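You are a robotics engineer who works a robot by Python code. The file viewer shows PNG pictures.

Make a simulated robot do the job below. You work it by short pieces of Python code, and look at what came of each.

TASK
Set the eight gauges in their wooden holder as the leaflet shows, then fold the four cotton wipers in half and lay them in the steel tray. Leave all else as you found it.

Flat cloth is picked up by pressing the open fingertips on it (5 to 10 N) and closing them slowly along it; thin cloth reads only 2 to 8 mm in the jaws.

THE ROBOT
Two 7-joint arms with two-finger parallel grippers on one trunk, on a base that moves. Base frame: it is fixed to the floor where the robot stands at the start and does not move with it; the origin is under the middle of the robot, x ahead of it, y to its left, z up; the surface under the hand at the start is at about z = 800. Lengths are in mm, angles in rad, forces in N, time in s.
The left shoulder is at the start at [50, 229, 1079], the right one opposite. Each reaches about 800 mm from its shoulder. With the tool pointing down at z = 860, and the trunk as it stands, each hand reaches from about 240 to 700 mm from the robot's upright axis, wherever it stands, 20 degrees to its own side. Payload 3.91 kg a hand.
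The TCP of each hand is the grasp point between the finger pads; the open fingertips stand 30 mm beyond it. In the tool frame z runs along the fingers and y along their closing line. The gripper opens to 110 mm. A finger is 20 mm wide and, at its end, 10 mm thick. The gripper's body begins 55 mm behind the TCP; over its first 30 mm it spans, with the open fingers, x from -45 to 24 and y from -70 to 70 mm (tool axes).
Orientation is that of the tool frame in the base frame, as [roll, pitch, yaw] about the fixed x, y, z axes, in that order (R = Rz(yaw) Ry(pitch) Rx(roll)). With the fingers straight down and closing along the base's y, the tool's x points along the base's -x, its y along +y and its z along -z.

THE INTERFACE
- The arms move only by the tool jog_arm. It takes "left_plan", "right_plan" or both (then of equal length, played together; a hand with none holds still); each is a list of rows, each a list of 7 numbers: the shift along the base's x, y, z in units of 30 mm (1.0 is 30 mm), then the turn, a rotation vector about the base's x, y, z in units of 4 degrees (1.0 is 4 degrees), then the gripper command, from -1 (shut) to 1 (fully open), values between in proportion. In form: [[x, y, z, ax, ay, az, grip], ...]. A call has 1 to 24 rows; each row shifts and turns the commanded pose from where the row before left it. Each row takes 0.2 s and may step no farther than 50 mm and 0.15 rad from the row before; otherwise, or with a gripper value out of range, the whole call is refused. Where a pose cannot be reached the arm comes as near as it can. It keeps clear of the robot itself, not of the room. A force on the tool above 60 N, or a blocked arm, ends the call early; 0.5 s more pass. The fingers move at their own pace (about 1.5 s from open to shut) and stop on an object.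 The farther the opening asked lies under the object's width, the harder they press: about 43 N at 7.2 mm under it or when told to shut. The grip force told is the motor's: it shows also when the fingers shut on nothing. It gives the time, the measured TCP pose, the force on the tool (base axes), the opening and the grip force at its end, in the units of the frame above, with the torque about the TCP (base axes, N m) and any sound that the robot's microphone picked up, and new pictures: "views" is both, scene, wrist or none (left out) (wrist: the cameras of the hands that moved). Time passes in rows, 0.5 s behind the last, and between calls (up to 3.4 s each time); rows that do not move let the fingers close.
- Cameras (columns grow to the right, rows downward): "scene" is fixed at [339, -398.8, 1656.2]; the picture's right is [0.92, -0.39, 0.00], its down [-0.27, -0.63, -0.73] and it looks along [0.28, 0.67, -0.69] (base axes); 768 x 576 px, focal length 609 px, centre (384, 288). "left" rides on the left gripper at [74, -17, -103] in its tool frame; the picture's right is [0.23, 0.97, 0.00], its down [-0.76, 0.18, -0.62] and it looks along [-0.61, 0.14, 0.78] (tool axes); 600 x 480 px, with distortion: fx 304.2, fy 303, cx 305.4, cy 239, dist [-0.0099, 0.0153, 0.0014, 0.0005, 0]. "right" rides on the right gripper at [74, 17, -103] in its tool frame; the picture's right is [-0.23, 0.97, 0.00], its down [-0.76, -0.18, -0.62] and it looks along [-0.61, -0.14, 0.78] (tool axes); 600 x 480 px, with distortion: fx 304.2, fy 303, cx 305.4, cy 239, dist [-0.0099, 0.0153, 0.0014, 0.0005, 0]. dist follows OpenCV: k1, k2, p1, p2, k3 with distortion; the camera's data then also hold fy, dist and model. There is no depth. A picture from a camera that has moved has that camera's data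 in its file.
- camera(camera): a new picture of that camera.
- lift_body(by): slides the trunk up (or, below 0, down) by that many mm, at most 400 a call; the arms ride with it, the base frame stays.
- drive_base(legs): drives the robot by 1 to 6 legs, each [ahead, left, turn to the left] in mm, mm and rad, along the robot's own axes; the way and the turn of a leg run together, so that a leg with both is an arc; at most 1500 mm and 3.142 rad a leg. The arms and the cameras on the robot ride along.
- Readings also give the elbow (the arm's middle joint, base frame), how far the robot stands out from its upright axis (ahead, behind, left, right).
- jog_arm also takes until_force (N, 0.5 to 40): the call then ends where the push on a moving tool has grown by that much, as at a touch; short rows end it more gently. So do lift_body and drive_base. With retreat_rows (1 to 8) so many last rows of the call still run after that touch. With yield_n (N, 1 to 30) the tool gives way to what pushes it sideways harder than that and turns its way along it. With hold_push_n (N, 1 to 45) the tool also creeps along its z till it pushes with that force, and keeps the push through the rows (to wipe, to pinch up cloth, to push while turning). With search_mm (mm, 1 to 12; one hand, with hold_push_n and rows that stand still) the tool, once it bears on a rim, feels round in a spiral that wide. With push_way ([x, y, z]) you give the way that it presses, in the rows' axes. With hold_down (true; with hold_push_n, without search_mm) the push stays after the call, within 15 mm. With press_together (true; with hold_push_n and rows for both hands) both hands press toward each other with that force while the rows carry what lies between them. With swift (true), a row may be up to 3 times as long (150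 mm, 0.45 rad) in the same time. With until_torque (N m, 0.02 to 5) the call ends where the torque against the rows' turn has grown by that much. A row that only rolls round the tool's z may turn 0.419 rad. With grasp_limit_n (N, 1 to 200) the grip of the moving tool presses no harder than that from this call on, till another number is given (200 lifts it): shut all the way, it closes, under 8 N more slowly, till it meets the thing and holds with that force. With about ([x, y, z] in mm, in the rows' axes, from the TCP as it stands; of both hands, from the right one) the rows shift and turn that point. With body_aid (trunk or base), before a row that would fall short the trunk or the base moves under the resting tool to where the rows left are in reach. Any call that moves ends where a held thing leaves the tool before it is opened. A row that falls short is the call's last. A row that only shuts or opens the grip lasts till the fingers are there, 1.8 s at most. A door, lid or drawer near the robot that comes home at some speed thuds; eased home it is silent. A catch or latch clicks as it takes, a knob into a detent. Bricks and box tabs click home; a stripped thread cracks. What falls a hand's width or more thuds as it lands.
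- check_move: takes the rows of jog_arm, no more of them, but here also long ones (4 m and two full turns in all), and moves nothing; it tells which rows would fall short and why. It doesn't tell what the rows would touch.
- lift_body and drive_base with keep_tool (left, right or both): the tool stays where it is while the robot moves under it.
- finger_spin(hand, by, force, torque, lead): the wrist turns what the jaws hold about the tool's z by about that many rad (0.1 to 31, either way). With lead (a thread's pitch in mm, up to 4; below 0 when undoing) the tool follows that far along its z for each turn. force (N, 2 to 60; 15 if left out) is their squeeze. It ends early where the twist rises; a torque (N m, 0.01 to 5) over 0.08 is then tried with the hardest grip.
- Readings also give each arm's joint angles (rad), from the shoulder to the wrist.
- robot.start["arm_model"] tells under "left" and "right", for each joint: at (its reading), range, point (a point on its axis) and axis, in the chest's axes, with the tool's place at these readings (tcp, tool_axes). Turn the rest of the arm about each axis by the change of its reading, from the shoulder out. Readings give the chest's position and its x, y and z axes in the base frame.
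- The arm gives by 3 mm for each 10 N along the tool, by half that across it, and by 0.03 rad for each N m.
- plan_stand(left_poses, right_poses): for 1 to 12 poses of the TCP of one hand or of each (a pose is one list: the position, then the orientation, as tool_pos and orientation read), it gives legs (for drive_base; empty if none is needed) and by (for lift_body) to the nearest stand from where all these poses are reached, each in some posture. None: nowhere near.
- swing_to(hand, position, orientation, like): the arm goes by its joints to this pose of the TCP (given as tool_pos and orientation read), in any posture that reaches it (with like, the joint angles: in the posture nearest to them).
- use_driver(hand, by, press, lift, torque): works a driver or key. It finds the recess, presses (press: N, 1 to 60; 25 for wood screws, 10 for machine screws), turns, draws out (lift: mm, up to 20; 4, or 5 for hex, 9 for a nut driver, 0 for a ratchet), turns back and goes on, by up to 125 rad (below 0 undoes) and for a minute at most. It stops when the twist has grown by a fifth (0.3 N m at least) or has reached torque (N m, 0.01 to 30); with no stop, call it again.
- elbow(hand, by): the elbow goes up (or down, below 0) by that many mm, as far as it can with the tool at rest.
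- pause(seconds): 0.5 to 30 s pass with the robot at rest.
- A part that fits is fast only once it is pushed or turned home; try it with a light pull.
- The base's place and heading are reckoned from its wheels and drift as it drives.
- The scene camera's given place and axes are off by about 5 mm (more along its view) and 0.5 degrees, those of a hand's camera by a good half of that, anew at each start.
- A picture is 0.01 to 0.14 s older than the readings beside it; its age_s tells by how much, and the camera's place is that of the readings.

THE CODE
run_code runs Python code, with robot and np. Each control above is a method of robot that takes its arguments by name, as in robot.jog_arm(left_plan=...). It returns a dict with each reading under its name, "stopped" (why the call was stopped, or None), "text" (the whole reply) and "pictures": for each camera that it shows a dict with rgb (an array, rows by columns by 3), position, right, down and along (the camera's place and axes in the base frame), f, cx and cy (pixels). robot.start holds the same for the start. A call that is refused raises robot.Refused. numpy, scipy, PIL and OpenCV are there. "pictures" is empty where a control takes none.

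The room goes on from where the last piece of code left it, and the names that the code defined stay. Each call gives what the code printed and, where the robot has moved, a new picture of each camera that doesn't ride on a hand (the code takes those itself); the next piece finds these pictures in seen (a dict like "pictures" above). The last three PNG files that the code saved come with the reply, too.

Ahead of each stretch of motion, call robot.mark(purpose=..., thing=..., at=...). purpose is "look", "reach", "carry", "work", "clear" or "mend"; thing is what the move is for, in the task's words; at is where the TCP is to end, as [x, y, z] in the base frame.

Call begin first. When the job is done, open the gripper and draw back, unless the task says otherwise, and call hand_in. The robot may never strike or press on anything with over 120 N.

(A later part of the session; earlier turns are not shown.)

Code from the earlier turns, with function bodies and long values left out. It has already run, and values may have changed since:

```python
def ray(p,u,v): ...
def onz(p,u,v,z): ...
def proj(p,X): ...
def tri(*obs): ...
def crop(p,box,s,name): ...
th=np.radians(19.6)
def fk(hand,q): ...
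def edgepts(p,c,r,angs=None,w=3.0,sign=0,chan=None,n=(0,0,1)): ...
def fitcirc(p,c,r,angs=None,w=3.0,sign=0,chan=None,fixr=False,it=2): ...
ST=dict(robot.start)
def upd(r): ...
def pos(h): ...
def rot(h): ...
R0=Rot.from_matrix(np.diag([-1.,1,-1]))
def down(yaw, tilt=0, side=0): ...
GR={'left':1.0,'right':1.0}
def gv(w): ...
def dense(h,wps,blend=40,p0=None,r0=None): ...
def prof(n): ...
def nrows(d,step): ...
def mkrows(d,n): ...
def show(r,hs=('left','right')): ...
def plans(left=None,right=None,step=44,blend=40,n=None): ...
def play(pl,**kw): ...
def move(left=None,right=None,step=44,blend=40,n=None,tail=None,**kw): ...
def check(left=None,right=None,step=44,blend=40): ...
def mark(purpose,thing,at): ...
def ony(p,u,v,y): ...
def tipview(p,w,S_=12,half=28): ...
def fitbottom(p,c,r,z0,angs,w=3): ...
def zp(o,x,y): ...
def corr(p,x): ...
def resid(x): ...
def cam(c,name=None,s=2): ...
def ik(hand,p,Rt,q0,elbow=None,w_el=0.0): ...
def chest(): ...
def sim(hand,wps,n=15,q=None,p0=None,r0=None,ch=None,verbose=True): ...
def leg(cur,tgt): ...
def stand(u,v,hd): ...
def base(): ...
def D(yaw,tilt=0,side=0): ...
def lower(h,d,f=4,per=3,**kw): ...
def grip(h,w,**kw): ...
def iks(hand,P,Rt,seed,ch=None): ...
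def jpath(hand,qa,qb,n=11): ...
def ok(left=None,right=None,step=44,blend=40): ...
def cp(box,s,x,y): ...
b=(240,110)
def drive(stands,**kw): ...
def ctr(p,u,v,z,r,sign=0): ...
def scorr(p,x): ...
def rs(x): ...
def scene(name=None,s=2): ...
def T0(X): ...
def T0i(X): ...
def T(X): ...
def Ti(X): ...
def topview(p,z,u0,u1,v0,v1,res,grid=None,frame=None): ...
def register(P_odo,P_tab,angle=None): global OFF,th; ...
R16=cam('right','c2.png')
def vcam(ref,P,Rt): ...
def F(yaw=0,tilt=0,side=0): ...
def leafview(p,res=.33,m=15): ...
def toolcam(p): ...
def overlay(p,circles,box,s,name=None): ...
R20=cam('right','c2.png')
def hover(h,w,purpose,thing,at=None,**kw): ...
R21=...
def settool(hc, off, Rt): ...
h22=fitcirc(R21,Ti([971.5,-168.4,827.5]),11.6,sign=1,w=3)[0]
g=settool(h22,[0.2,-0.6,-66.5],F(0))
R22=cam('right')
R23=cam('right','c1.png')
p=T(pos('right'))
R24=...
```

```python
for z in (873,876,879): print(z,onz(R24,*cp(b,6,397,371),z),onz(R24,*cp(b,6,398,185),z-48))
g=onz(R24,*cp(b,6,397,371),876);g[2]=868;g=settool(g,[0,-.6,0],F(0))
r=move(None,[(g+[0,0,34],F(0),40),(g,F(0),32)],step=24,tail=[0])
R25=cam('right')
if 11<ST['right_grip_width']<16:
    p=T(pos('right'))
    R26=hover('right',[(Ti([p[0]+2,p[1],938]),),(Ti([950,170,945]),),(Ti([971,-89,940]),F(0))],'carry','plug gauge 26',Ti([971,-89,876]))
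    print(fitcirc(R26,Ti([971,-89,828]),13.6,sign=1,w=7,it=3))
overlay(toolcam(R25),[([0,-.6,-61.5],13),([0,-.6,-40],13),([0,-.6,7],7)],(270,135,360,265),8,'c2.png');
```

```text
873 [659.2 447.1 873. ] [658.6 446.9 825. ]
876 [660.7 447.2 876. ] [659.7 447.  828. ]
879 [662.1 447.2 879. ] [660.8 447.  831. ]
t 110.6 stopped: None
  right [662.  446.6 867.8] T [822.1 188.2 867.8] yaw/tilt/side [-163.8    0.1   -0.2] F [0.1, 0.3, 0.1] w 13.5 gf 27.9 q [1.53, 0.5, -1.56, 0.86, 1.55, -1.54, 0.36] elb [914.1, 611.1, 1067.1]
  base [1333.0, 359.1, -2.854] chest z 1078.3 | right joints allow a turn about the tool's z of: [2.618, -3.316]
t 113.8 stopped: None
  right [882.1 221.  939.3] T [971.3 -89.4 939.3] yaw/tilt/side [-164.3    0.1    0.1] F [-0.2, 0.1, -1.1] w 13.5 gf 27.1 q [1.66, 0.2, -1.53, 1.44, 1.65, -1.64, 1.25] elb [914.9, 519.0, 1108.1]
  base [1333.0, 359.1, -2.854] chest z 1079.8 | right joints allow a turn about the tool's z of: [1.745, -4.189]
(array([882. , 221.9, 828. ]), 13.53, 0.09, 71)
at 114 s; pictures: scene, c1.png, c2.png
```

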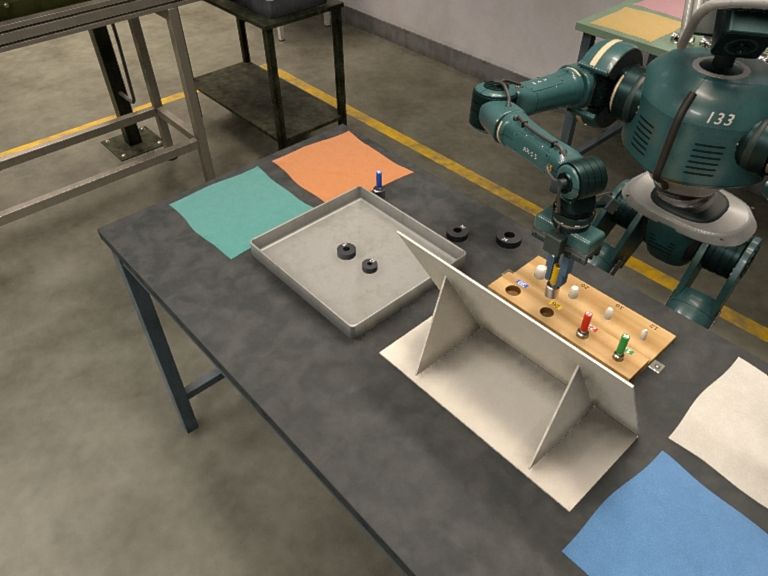

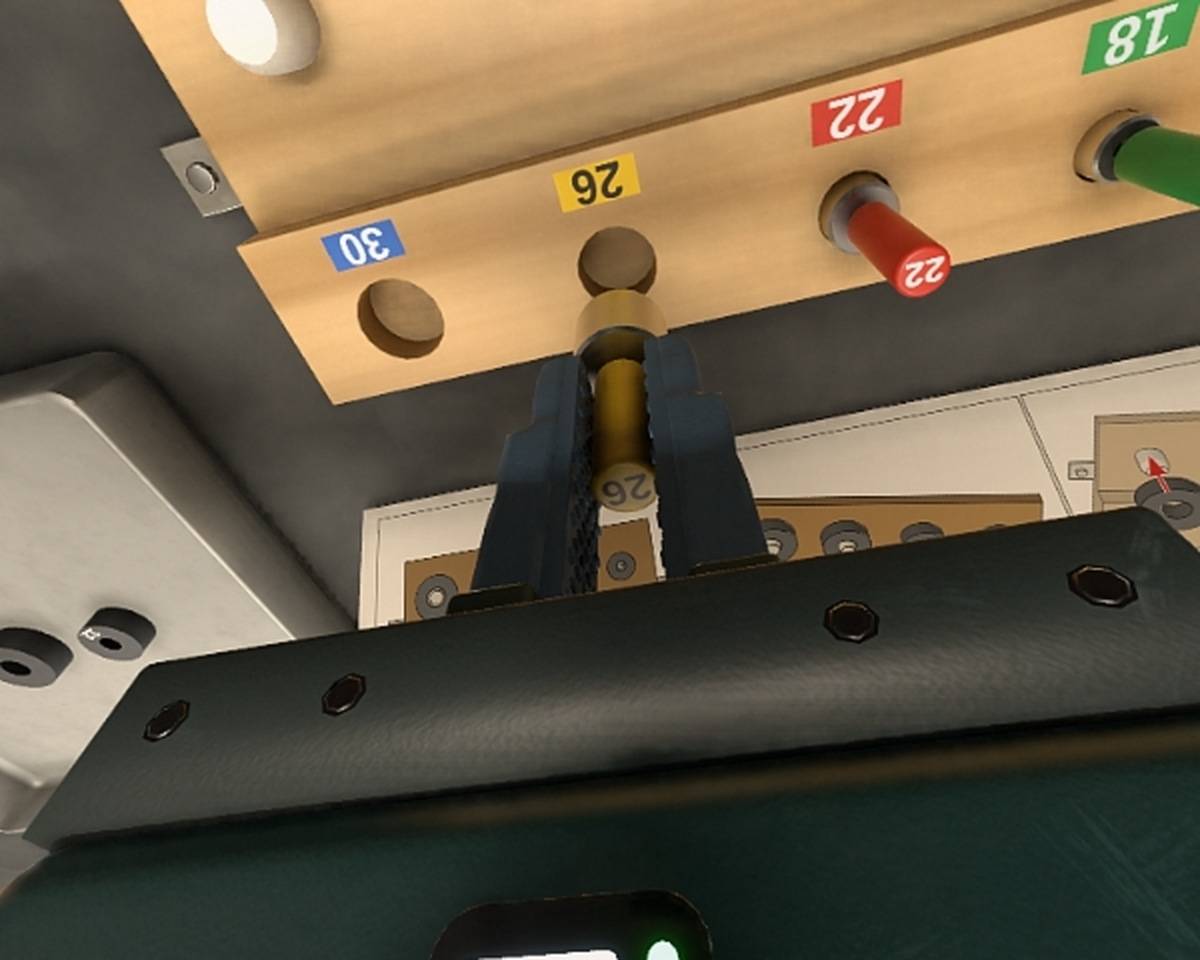

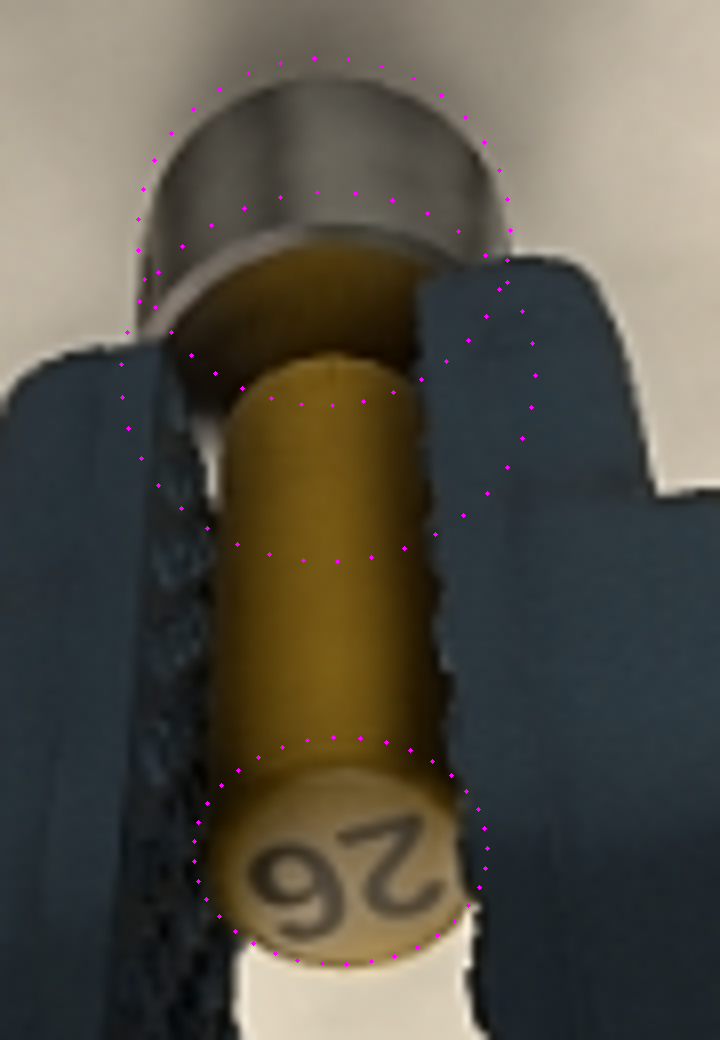

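```python
h26=fitcirc(R26,Ti([971,-89,828]),13.6,sign=1,w=7,it=3)[0]
g=settool(h26,[0.8,-0.4,-66],F(0));print(T(g))
r=move(None,[(g+[0,0,18],F(0)),(g,F(0))],step=22)
R22=cam('right');overlay(R22,[(h26,13.6)],(270,120,360,220),8,'c3.png');print(pos('right')-g)
r=lower('right',26,f=5)
if pos('right')[2]<878:
    mark('clear','plug gauge 26',Ti([972,-89,940]))
    r=grip('right',40)
    p=T(pos('right'))
    R27=hover('right',[(Ti([p[0],p[1],942]),None,40),(Ti([1010,380,935]),F(0),44),(Ti([1016,444,922]),F(0),44)],'reach','plug gauge 30',Ti([1016,444,864]))
    crop(R27,(240,100,380,260),6,'c2.png')
```

```text
[972.2 -88.9 894. ]
t 114.8 stopped: None
  right [882.5 222.1 894.3] T [972.  -88.4 894.3] yaw/tilt/side [-163.8    0.1    0.1] F [-0.1, 0.1, -1.1] w 13.5 gf 27.5 q [1.61, 0.21, -1.6, 1.46, 1.61, -1.55, 1.25] elb [913.2, 522.1, 1088.0]
  base [1333.0, 359.1, -2.854] chest z 1076.2 | right joints allow a turn about the tool's z of: [1.745, -4.189]
[-0.4  0.4  0.3]
t 116.0 stopped: stopped in row 4 (right hand): the force on the tool changed by as much as was asked; the commanded pose now lies on the row's line, as far along as the tool got
  right [883.1 222.2 890.7] T [972.6 -88.5 890.7] yaw/tilt/side [-163.8    0.1    0.1] F [0.2, 0.1, -1.0] w 13.5 gf 27.5 q [1.6, 0.21, -1.6, 1.46, 1.6, -1.55, 1.25] elb [912.8, 522.0, 1086.0]
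  base [1333.0, 359.1, -2.854] chest z 1076.3 | right joints allow a turn about the tool's z of: [1.745, -4.189] / stopped in row 4 (right hand): the force on the tool changed by as much as was asked; the commanded pose now lies on the row's line, as far along as the tool got
at 116 s; pictures: scene, c3.png
```

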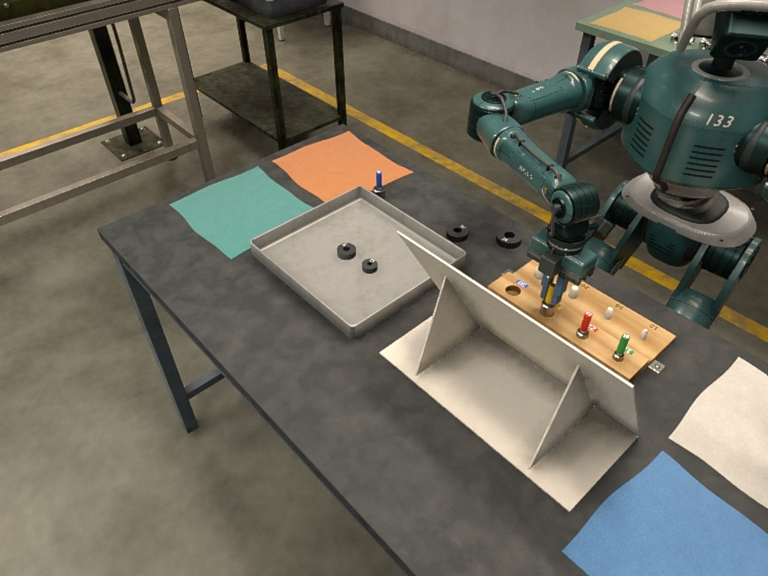

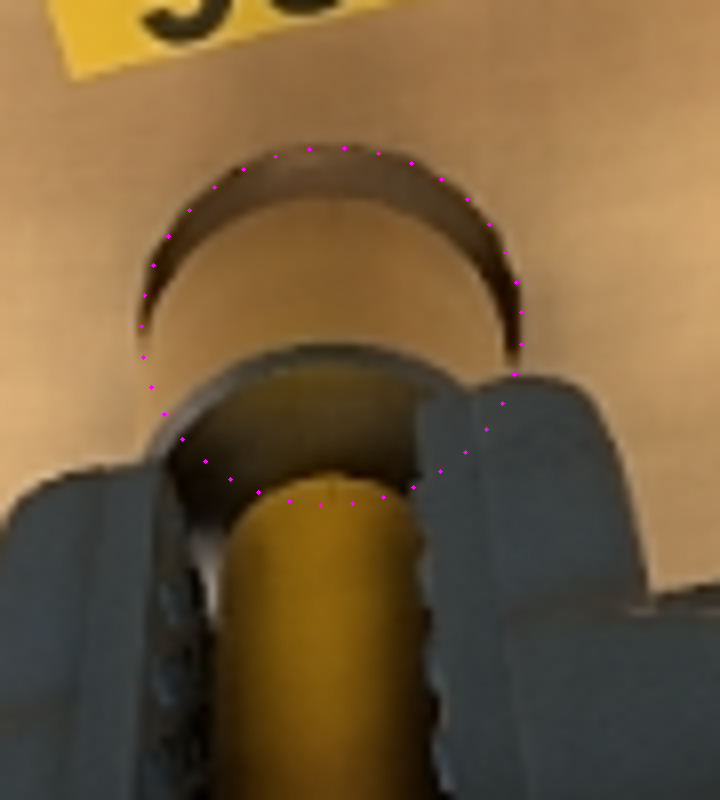

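```python
R22b=cam('right');overlay(R22b,[],(280,130,345,195),14,'c1.png');print(ST['right_ft_torque'])
E=edgepts(R22b,h26,13.6,np.arange(0,360,10)+np.degrees(th),w=1.5,sign=1)
print(fitcirc(R22b,h26,13.55,angs=np.arange(-80,80,4)+np.degrees(th),sign=1,w=1.5,fixr=True))
print(T(h26))
```

```text
[-0.02, -0.02, -0.01]
(array([882.3, 222.1, 828. ]), 13.55, 0.08, 40)
[971.4 -88.5 828. ]
at 116 s; pictures: c1.png
```

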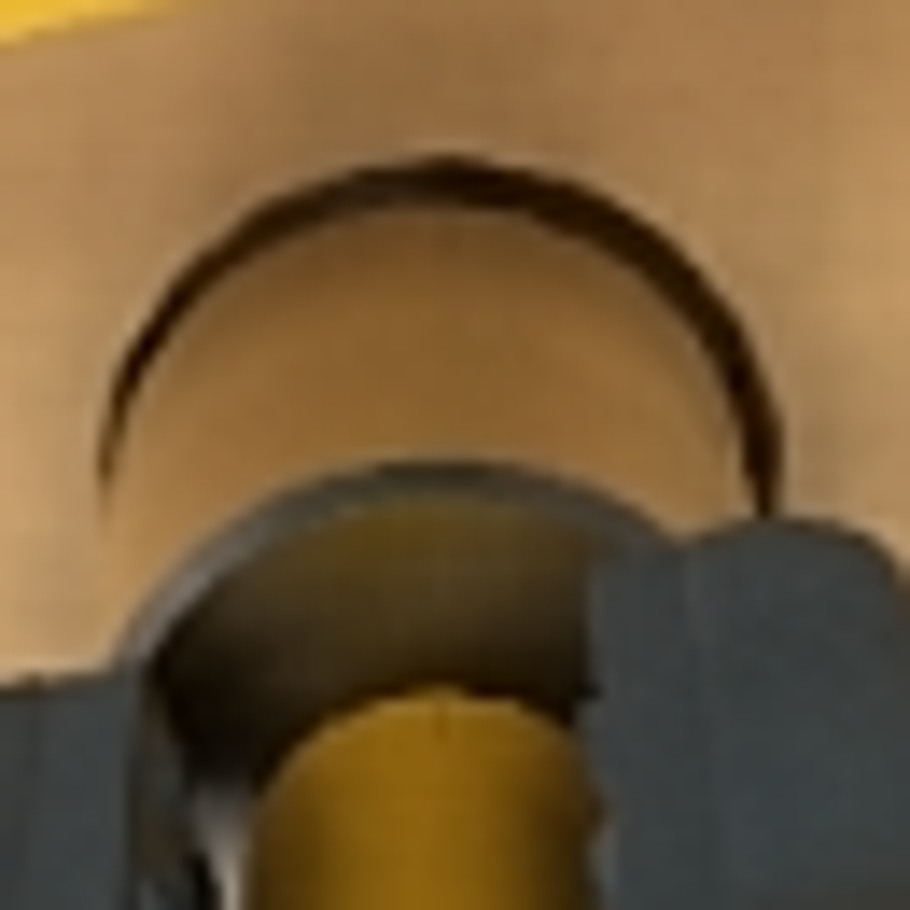

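```python
mark('carry','plug gauge 26',Ti([973,-89,876]))
d=Ti([0.9,-0.7,0])-Ti([0,0,0])
r=play({'right_plan':[[d[0]/30,d[1]/30,0,0,0,0,-1]]+[[0,0,-2/30,0,0,0,-1]]*2+[[0,0,-3/30,0,0,0,-1]]*6},until_force=5)
R22b=cam('right');overlay(R22b,[],(280,130,345,195),14,'c3.png')
if pos('right')[2]<878:
    mark('clear','plug gauge 26',Ti([972,-89,940]))
    r=grip('right',40)
    p=T(pos('right'))
    R27=hover('right',[(Ti([p[0],p[1],942]),None,40),(Ti([1010,380,935]),F(0),44),(Ti([1016,444,922]),F(0),44)],'reach','plug gauge 30',Ti([1016,444,864]))
    crop(R27,(240,100,380,260),6,'c2.png')
```

```text
t 118.3 stopped: stopped in row 9 (right hand): the force on the tool changed by as much as was asked; the commanded pose now lies on the row's line, as far along as the tool got
  right [883.5 221.7 876.5] T [972.8 -89.1 876.5] yaw/tilt/side [-163.8    0.1    0.1] F [-0.3, 0.1, 0.3] w 13.5 gf 27.3 q [1.58, 0.21, -1.61, 1.47, 1.58, -1.53, 1.26] elb [913.2, 521.0, 1078.1]
  base [1333.0, 359.1, -2.854] chest z 1076.2 | right joints allow a turn about the tool's z of: [1.745, -4.189] / stopped in row 9 (right hand): the force on the tool changed by as much as was asked; the commanded pose now lies on the row's line, as far along as the tool got
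t 119.2 stopped: None
  right [883.5 221.7 876.5] T [972.8 -89.1 876.5] yaw/tilt/side [-163.8    0.1    0.1] F [-0.3, 0.0, 0.1] w 40.5 gf 0.1 q [1.58, 0.21, -1.61, 1.47, 1.58, -1.53, 1.26] elb [913.2, 521.0, 1078.1]
  base [1333.0, 359.1, -2.854] chest z 1076.3 | right joints allow a turn about the tool's z of: [1.745, -4.189]
t 122.7 stopped: None
  right [778.1 746.7 921.9] T [1016.6  444.6  921.9] yaw/tilt/side [-163.8   -0.2   -0.1] F [-0.2, 0.0, 0.2] w 43.5 gf 0.0 q [1.61, 1.39, -1.51, 1.46, 1.57, -1.68, 0.08] elb [1063.9, 831.9, 1081.2]
  base [1333.0, 359.1, -2.854] chest z 1076.7 | right joints allow a turn about the tool's z of: [2.793, -2.967]
at 123 s; pictures: scene, c3.png, c1.png, c2.png
```

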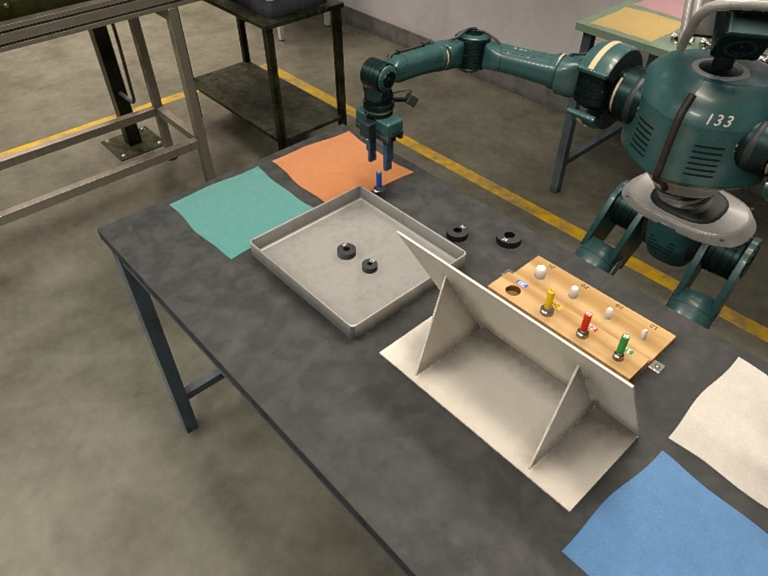

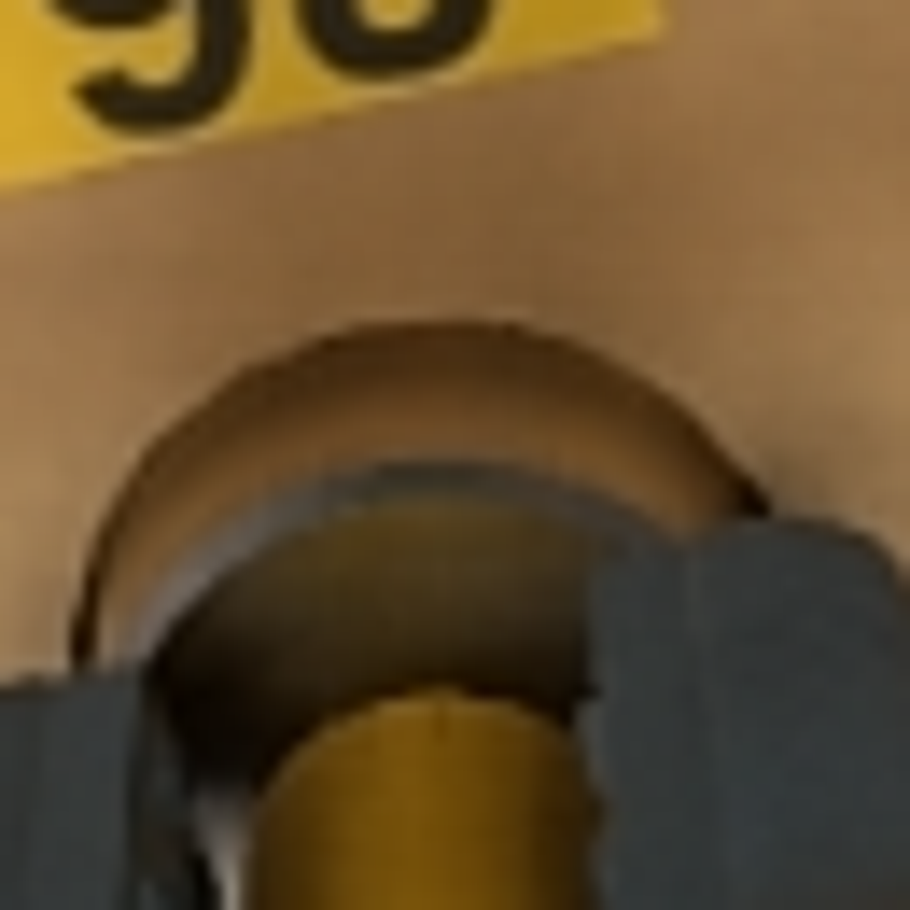

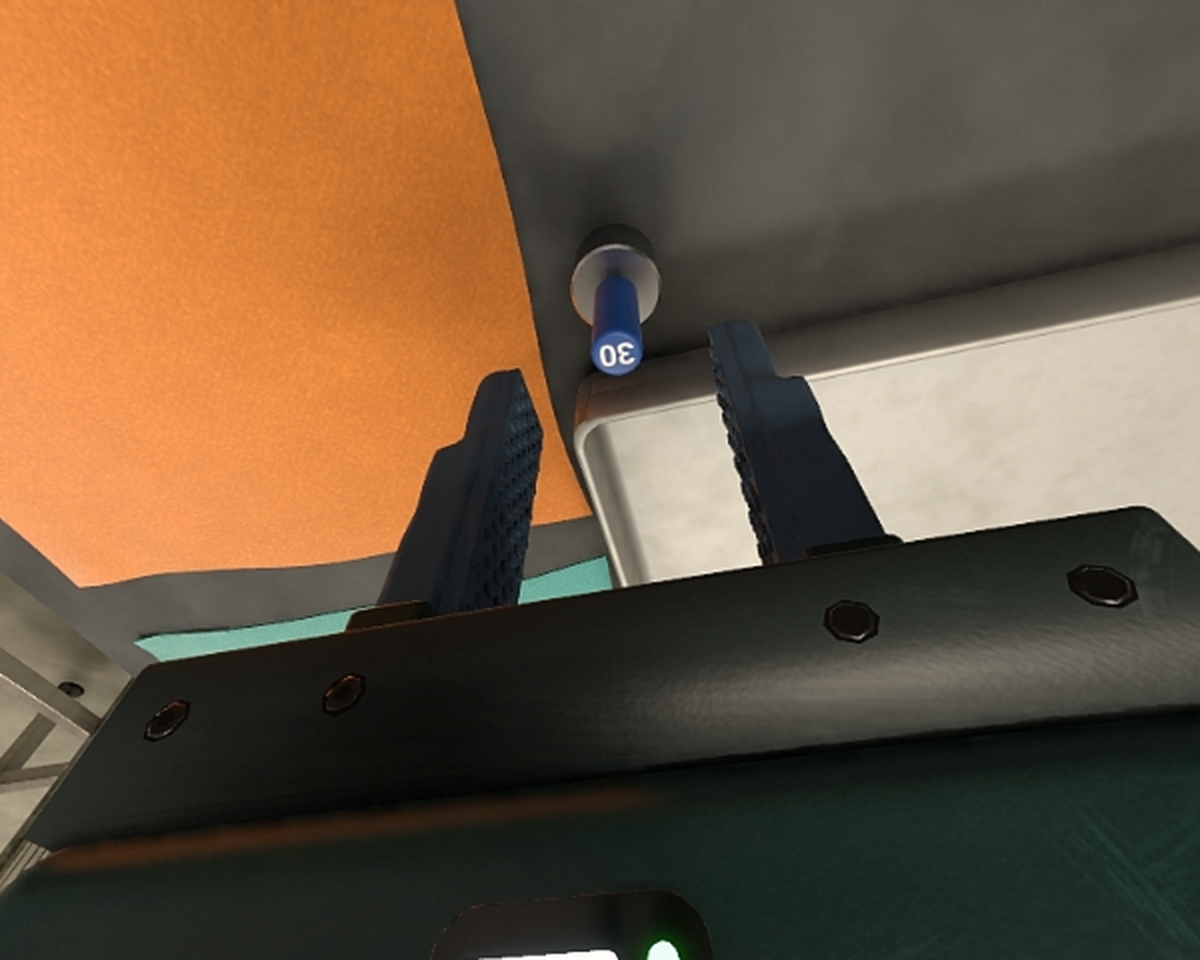

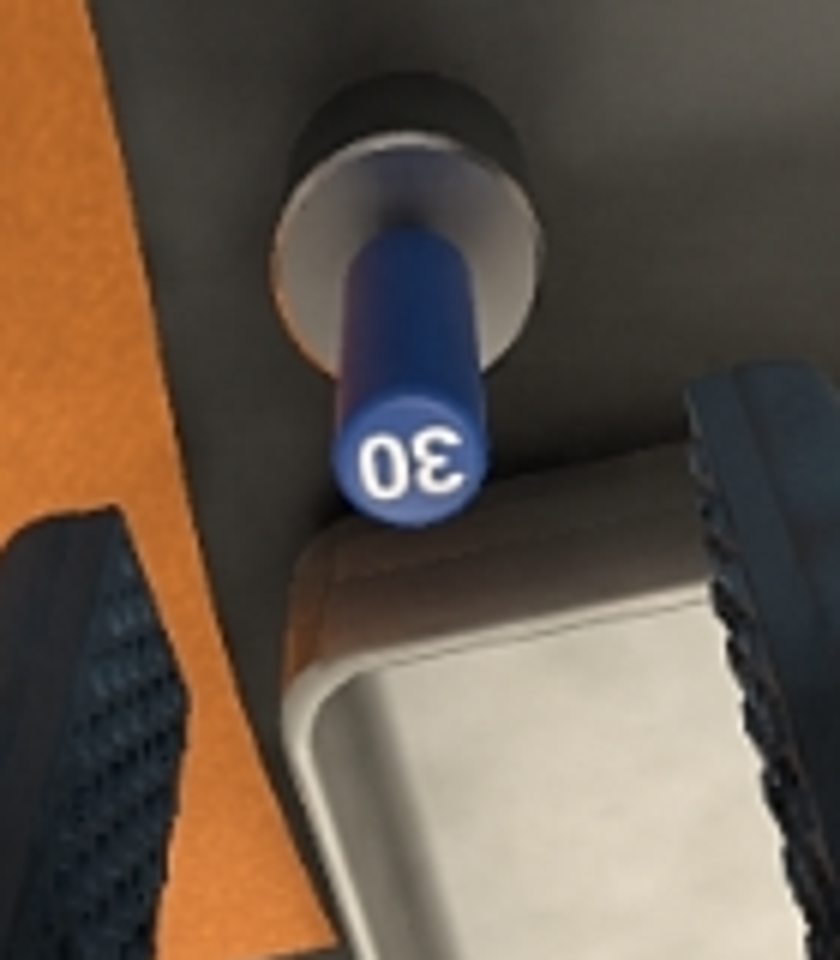

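```python
b2=(240,100)
for z in (869,872,875): print(z,onz(R27,*cp(b2,6,412,463),z),onz(R27,*cp(b2,6,408,262),z-48))
g=onz(R27,*cp(b2,6,412,463),871.5);g[2]=864;g=settool(g,[0,-.6,0],F(0))
r=move(None,[(g+[0,0,34],F(0),40),(g,F(0),32)],step=24,tail=[0])
R28=cam('right')
if 11<ST['right_grip_width']<16:
    p=T(pos('right'))
    R29=hover('right',[(Ti([p[0]+2,p[1]-2,935]),),(Ti([974,20,945]),),(Ti([971,-8,942]),F(0))],'carry','plug gauge 30',Ti([971,-8,876]))
    print(fitcirc(R29,Ti([971,-8,828]),15.5,sign=1,w=7,it=3))
    overlay(toolcam(R29),[([0,-.6,-60.5],14.7),([0,-.6,-38],14.7),([0,-.6,7],7)],(270,105,360,265),7,'c3.png');
overlay(toolcam(R28),[([0,-.6,-60.5],14.7),([0,-.6,-38],14.7),([0,-.6,7],7)],(270,135,360,265),8,'c2.png');
```

```text
869 [774.9 748.4 869. ] [775.3 748.7 821. ]
872 [776.4 748.5 872. ] [776.5 748.7 824. ]
875 [777.9 748.6 875. ] [777.6 748.8 827. ]
t 124.8 stopped: None
  right [776.4 747.8 863.5] T [1015.2  446.1  863.5] yaw/tilt/side [-164.1   -0.1    0.1] F [-0.1, 0.0, 0.3] w 13.5 gf 27.6 q [1.49, 1.39, -1.55, 1.46, 1.57, -1.52, 0.08] elb [1063.9, 832.0, 1071.0]
  base [1333.0, 359.1, -2.854] chest z 1076.7 | right joints allow a turn about the tool's z of: [2.793, -2.967]
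t 128.0 stopped: None
  right [858.8 297.7 942.4] T [970.1  -9.2 942.4] yaw/tilt/side [-164.1    0.2    0.1] F [-0.2, 0.0, -1.2] w 13.5 gf 27.4 q [1.68, 0.44, -1.54, 1.61, 1.67, -1.64, 1.18] elb [912.9, 593.0, 1108.1]
  base [1333.0, 359.1, -2.854] chest z 1076.6 | right joints allow a turn about the tool's z of: [1.745, -4.189]
(array([858.5, 300.3, 828. ]), 15.79, 0.22, 70)
at 128 s; pictures: scene, c1.png, c3.png, c2.png
```

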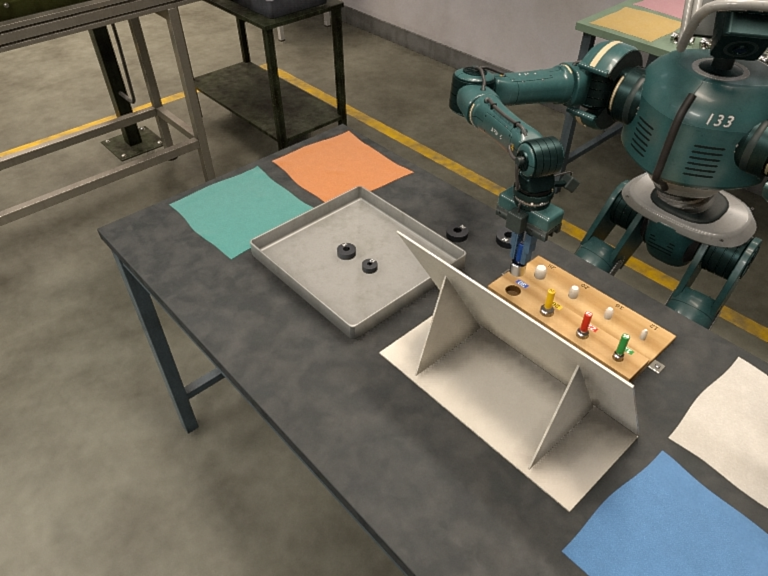

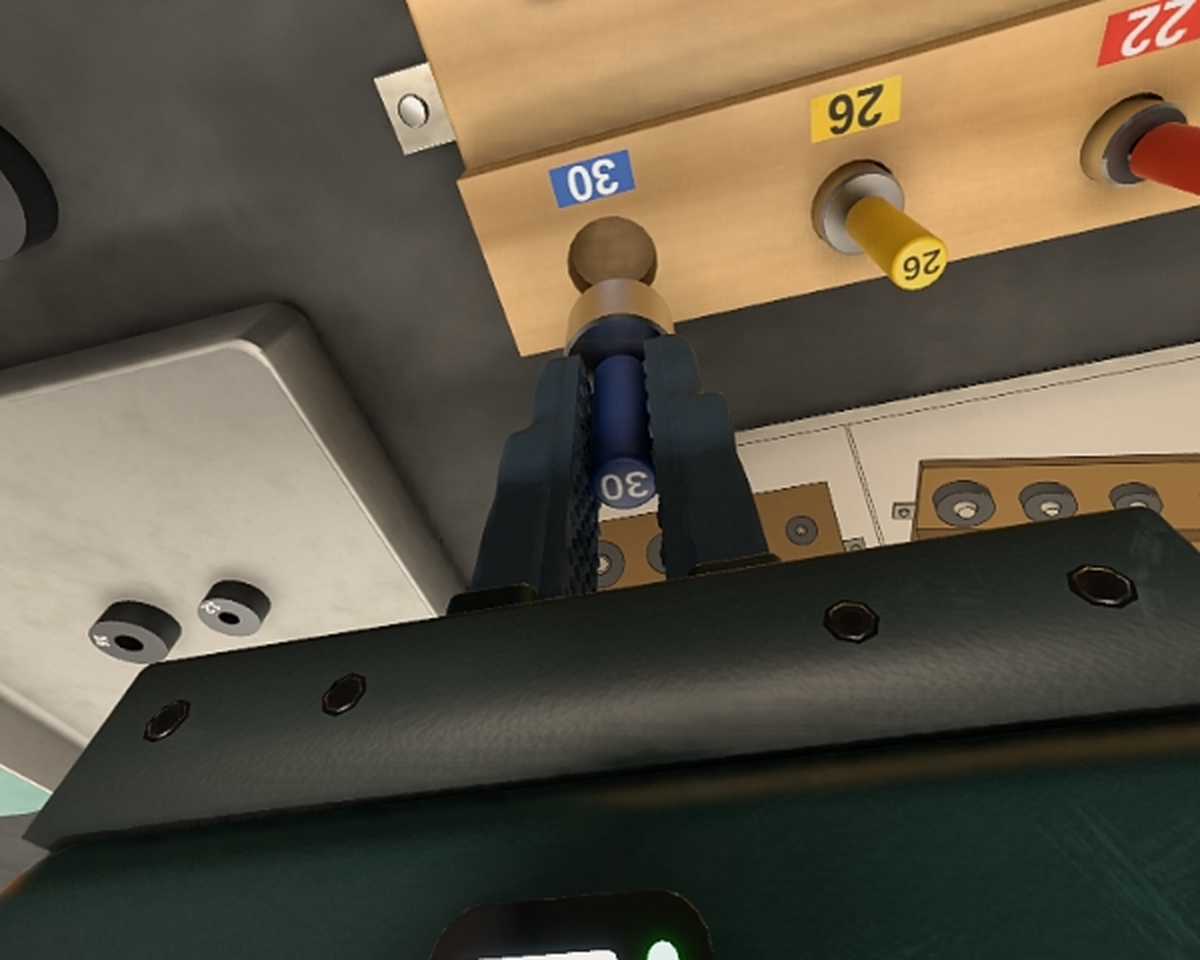

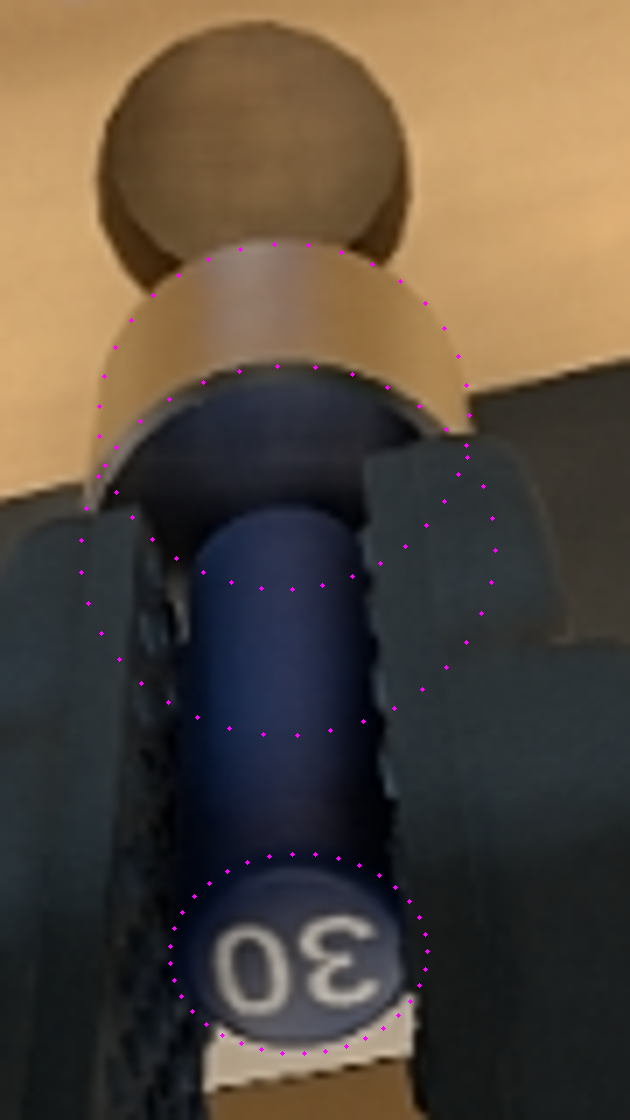

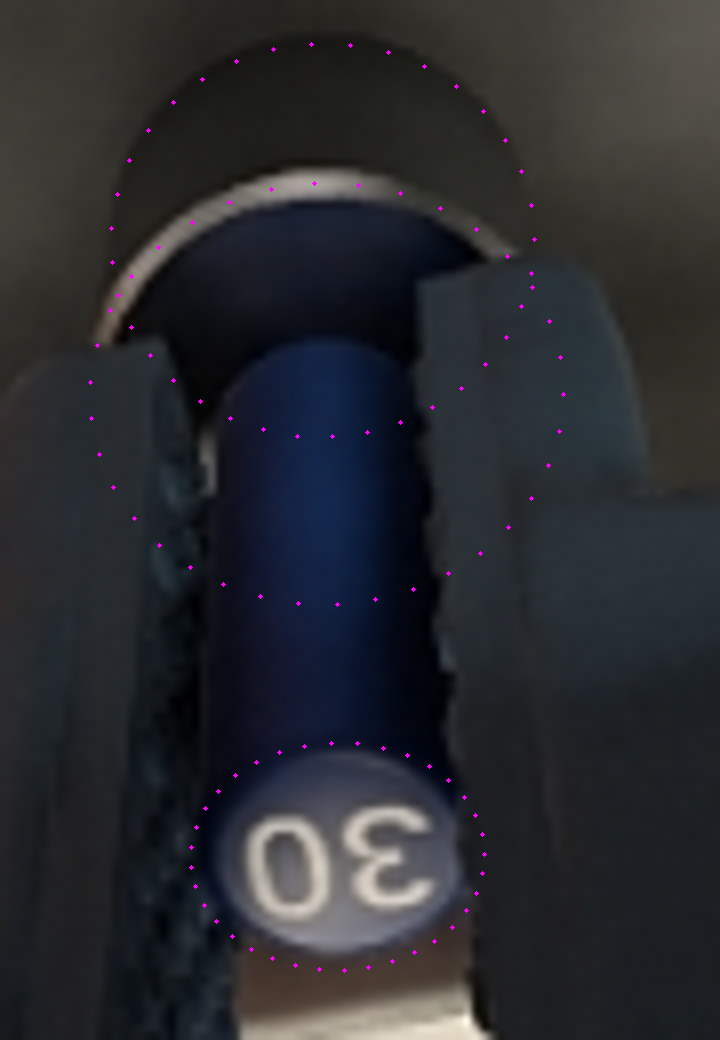

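```python
h30,rr,*_=fitcirc(R29,Ti([971,-7,828]),15.5,angs=np.arange(-125,125,4)+np.degrees(th),sign=1,w=3,it=3);print(T(h30),rr,_)
g=settool(h30,[0.1,-0.6,-66],F(0));print(T(g))
r=move(None,[(g+[0,0,18],F(0)),(g,F(0))],step=22)
R22=cam('right');overlay(R22,[(h30,15.5)],(275,125,345,195),13,'c3.png');print(T(pos('right'))-T(g))
```

```text
[970.8  -6.7 828. ] 15.55 [0.06, 63]
[970.9  -7.3 894. ]
t 129.1 stopped: None
  right [859.  300.5 893.2] T [971.1  -6.6 893.2] yaw/tilt/side [-164.    -0.2   -0.2] F [-0.2, -0.2, -1.6] w 13.5 gf 27.9 q [1.59, 0.45, -1.58, 1.62, 1.59, -1.58, 1.18] elb [912.1, 596.1, 1083.0]
  base [1333.0, 359.1, -2.854] chest z 1076.6 | right joints allow a turn about the tool's z of: [1.745, -4.189]
[ 0.1  0.7 -0.8]
at 129 s; pictures: scene, c3.png
```

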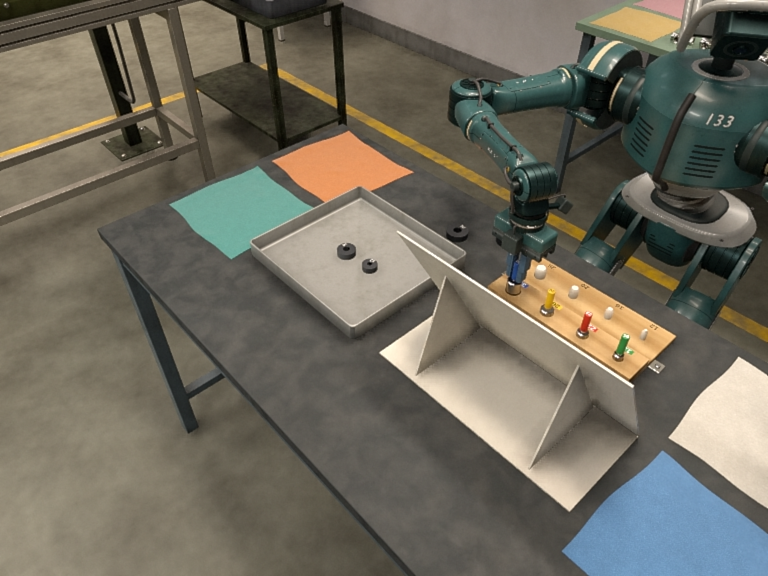

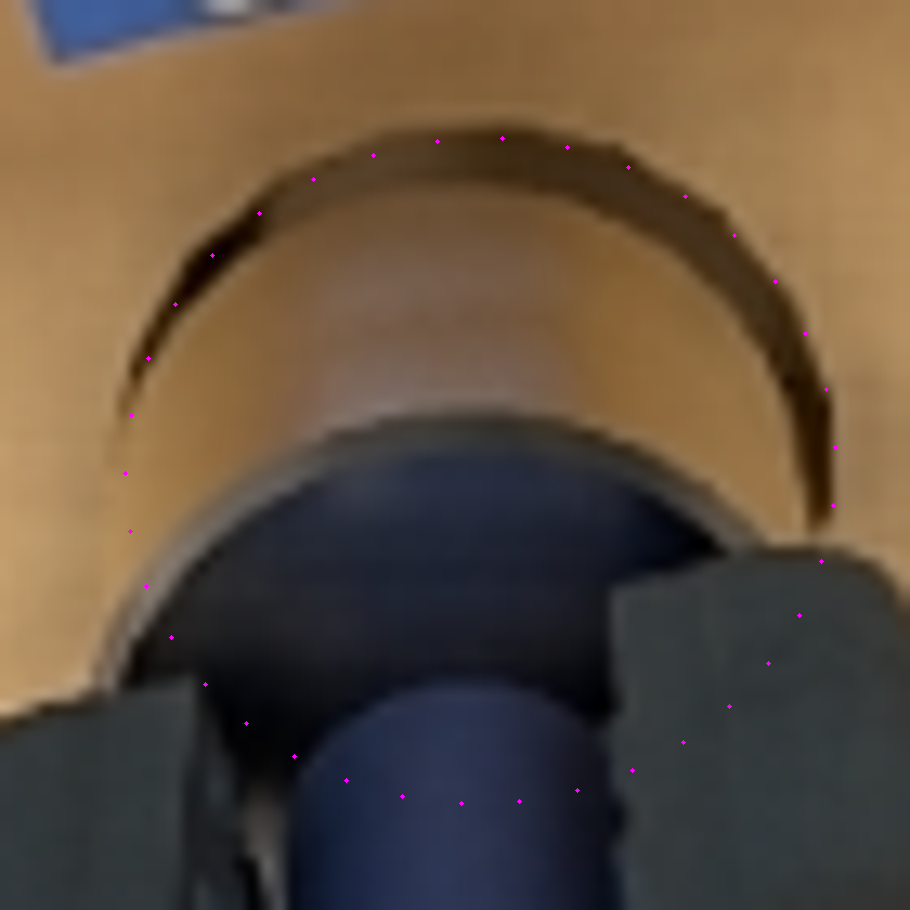

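```python
def shiftlower(h,du,dv,d,f=5,per=3):
    s_=Ti([du,dv,0])-Ti([0,0,0]);n=int(np.ceil((d-1)/per))
    return play({h+'_plan':[[s_[0]/30,s_[1]/30,-1/30,0,0,0,GR[h]]]+[[0,0,-(d-1)/n/30,0,0,0,GR[h]]]*n},until_force=f)
r=shiftlower('right',0.2,-0.8,24)
c12=fitcirc(R24,onz(R24,216,158,820),5.8,sign=1,w=3)[0];c16=fitcirc(R24,onz(R24,133.5,186,820),7.8,sign=1,w=3)[0];print(T(c12),T(c16))
if pos('right')[2]<878:
    mark('clear','plug gauge 30',Ti([971,-7,940]))
    r=grip('right',40)
    p=T(pos('right'));t=T(c12)
    R30=hover('right',[(Ti([p[0],p[1],935]),None,40),(Ti([930,200,925]),F(0),50),(Ti([t[0],t[1],885]),F(0),56)],'reach','ring gauge 12',Ti([t[0],t[1],839]))
    for z in (817,820,823): print(fitcirc(R30,[c12[0],c12[1],z],5.8,sign=1,w=4),fitcirc(R30,[c12[0],c12[1],z],16.7,sign=0,w=4))
```

```text
t 131.5 stopped: stopped in row 9 (right hand): the force on the tool changed by as much as was asked; the commanded pose now lies on the row's line, as far along as the tool got
  right [859.4 300.  875.5] T [971.3  -7.2 875.5] yaw/tilt/side [-164.    -0.2   -0.1] F [-0.4, 0.0, 0.6] w 13.5 gf 27.8 q [1.56, 0.45, -1.59, 1.62, 1.56, -1.55, 1.18] elb [911.9, 595.0, 1073.1]
  base [1333.0, 359.1, -2.854] chest z 1076.6 | right joints allow a turn about the tool's z of: [1.745, -4.189] / stopped in row 9 (right hand): the force on the tool changed by as much as was asked; the commanded pose now lies on the row's line, as far along as the tool got
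[820.1 254.9 820. ] [814.1 324.9 820. ]
t 132.2 stopped: None
  right [859.5 300.1 875.5] T [971.4  -7.1 875.5] yaw/tilt/side [-164.    -0.2   -0.1] F [0.0, -0.2, 0.2] w 40.5 gf 0.1 q [1.56, 0.45, -1.59, 1.62, 1.56, -1.55, 1.18] elb [911.9, 595.0, 1073.1]
  base [1333.0, 359.1, -2.854] chest z 1076.6 | right joints allow a turn about the tool's z of: [1.745, -4.189]
t 134.9 stopped: None
  right [642.  510.4 884.6] T [820.5 255.1 884.6] yaw/tilt/side [-164.    -0.     0.2] F [0.0, -0.1, 0.1] w 55.4 gf 0.1 q [1.56, 0.57, -1.55, 0.76, 1.56, -1.57, 0.2] elb [918.1, 631.0, 1074.0]
  base [1333.0, 359.1, -2.854] chest z 1076.3 | right joints allow a turn about the tool's z of: [2.793, -3.142]
(array([640.5, 511.6, 817. ]), 5.83, 0.05, 72) (array([640.5, 511.6, 817. ]), 16.9, 0.04, 72)
(array([641.8, 511.7, 820. ]), 5.72, 0.06, 72) (array([641.8, 511.7, 820. ]), 16.59, 0.04, 72)
(array([643.2, 511.8, 823. ]), 5.62, 0.05, 72) (array([643.2, 511.8, 823. ]), 16.27, 0.04, 72)
at 135 s; pictures: scene, c1.png
```

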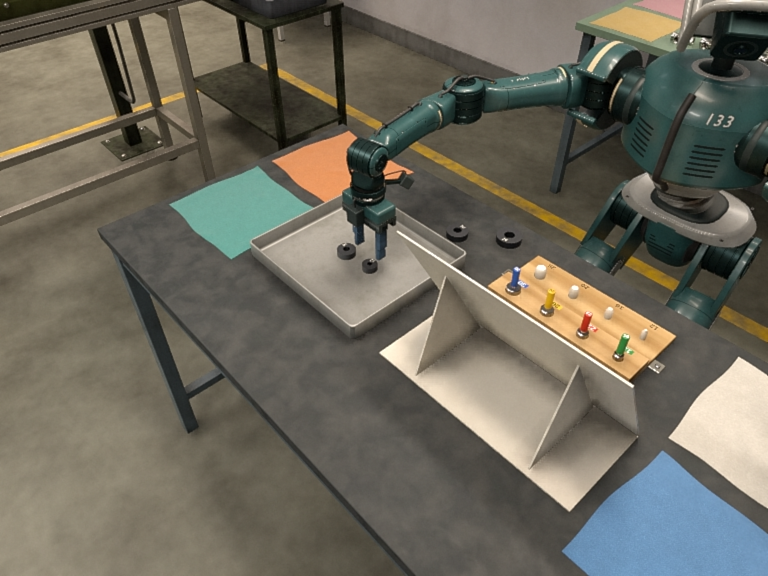

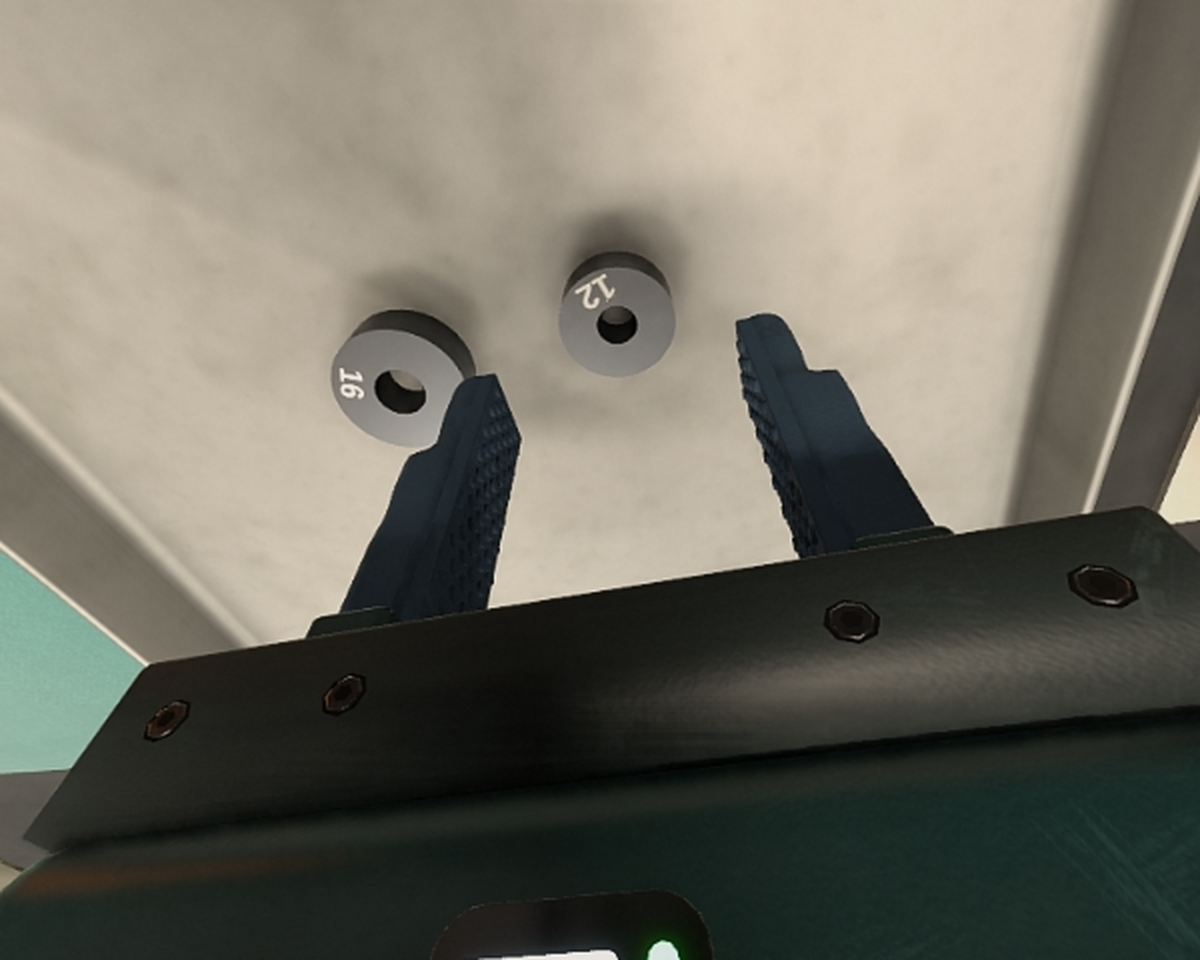

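```python
print('peg25 top',tri((R16,584.5,108),(R26,121,15)), tri((R16,584.5,108),(R23,43,15)))
g=fitcirc(R30,[c12[0],c12[1],818],5.8,sign=1,w=4)[0];g[2]=838;g=settool(g,[0,-.6,0],F(0))
w2=[(Ti([822,255,905]),),(Ti([1000,150,925]),),(Ti([1058,-200,930]),F(0)),(Ti([1060,-243,925]),F(0))]
if ok(None,[(g,F(0))]+w2):
    r=move(None,[(g+[0,0,22],F(0),52),(g,F(0),50)],step=22,tail=[0])
    R31=cam('right')
    if 31<ST['right_grip_width']<36:
        R32=hover('right',w2,'carry','ring gauge 12',Ti([1060,-243,848]))
        crop(R32,(250,80,370,240),7,'c2.png')
```

```text
peg25 top (array([943.7, 325.5, 833.1]), [0.4, 0.4]) (array([948.4, 283.1, 784.5]), [15.6, 15.6])
t 137.1 stopped: None
  right [641.  510.5 838.2] T [819.6 255.4 838.2] yaw/tilt/side [-164.    -0.2   -0.2] F [-0.4, -0.1, 0.3] w 32.4 gf 28.3 q [1.48, 0.55, -1.54, 0.72, 1.53, -1.5, 0.18] elb [917.1, 625.1, 1050.9]
  base [1333.0, 359.1, -2.854] chest z 1076.3 | right joints allow a turn about the tool's z of: [2.793, -3.142]
t 141.1 stopped: None
  right [1010.5   97.6  925.2] T [1060.6 -243.5  925.2] yaw/tilt/side [-164.   -0.    0.] F [-0.3, -0.4, -0.6] w 32.4 gf 28.1 q [1.65, -0.23, -1.53, 1.28, 1.64, -1.61, 1.52] elb [962.0, 394.1, 1101.0]
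  base [1333.0, 359.1, -2.854] chest z 1076.1 | right joints allow a turn about the tool's z of: [1.396, -4.363]
at 141 s; pictures: scene, c1.png, c2.png
```

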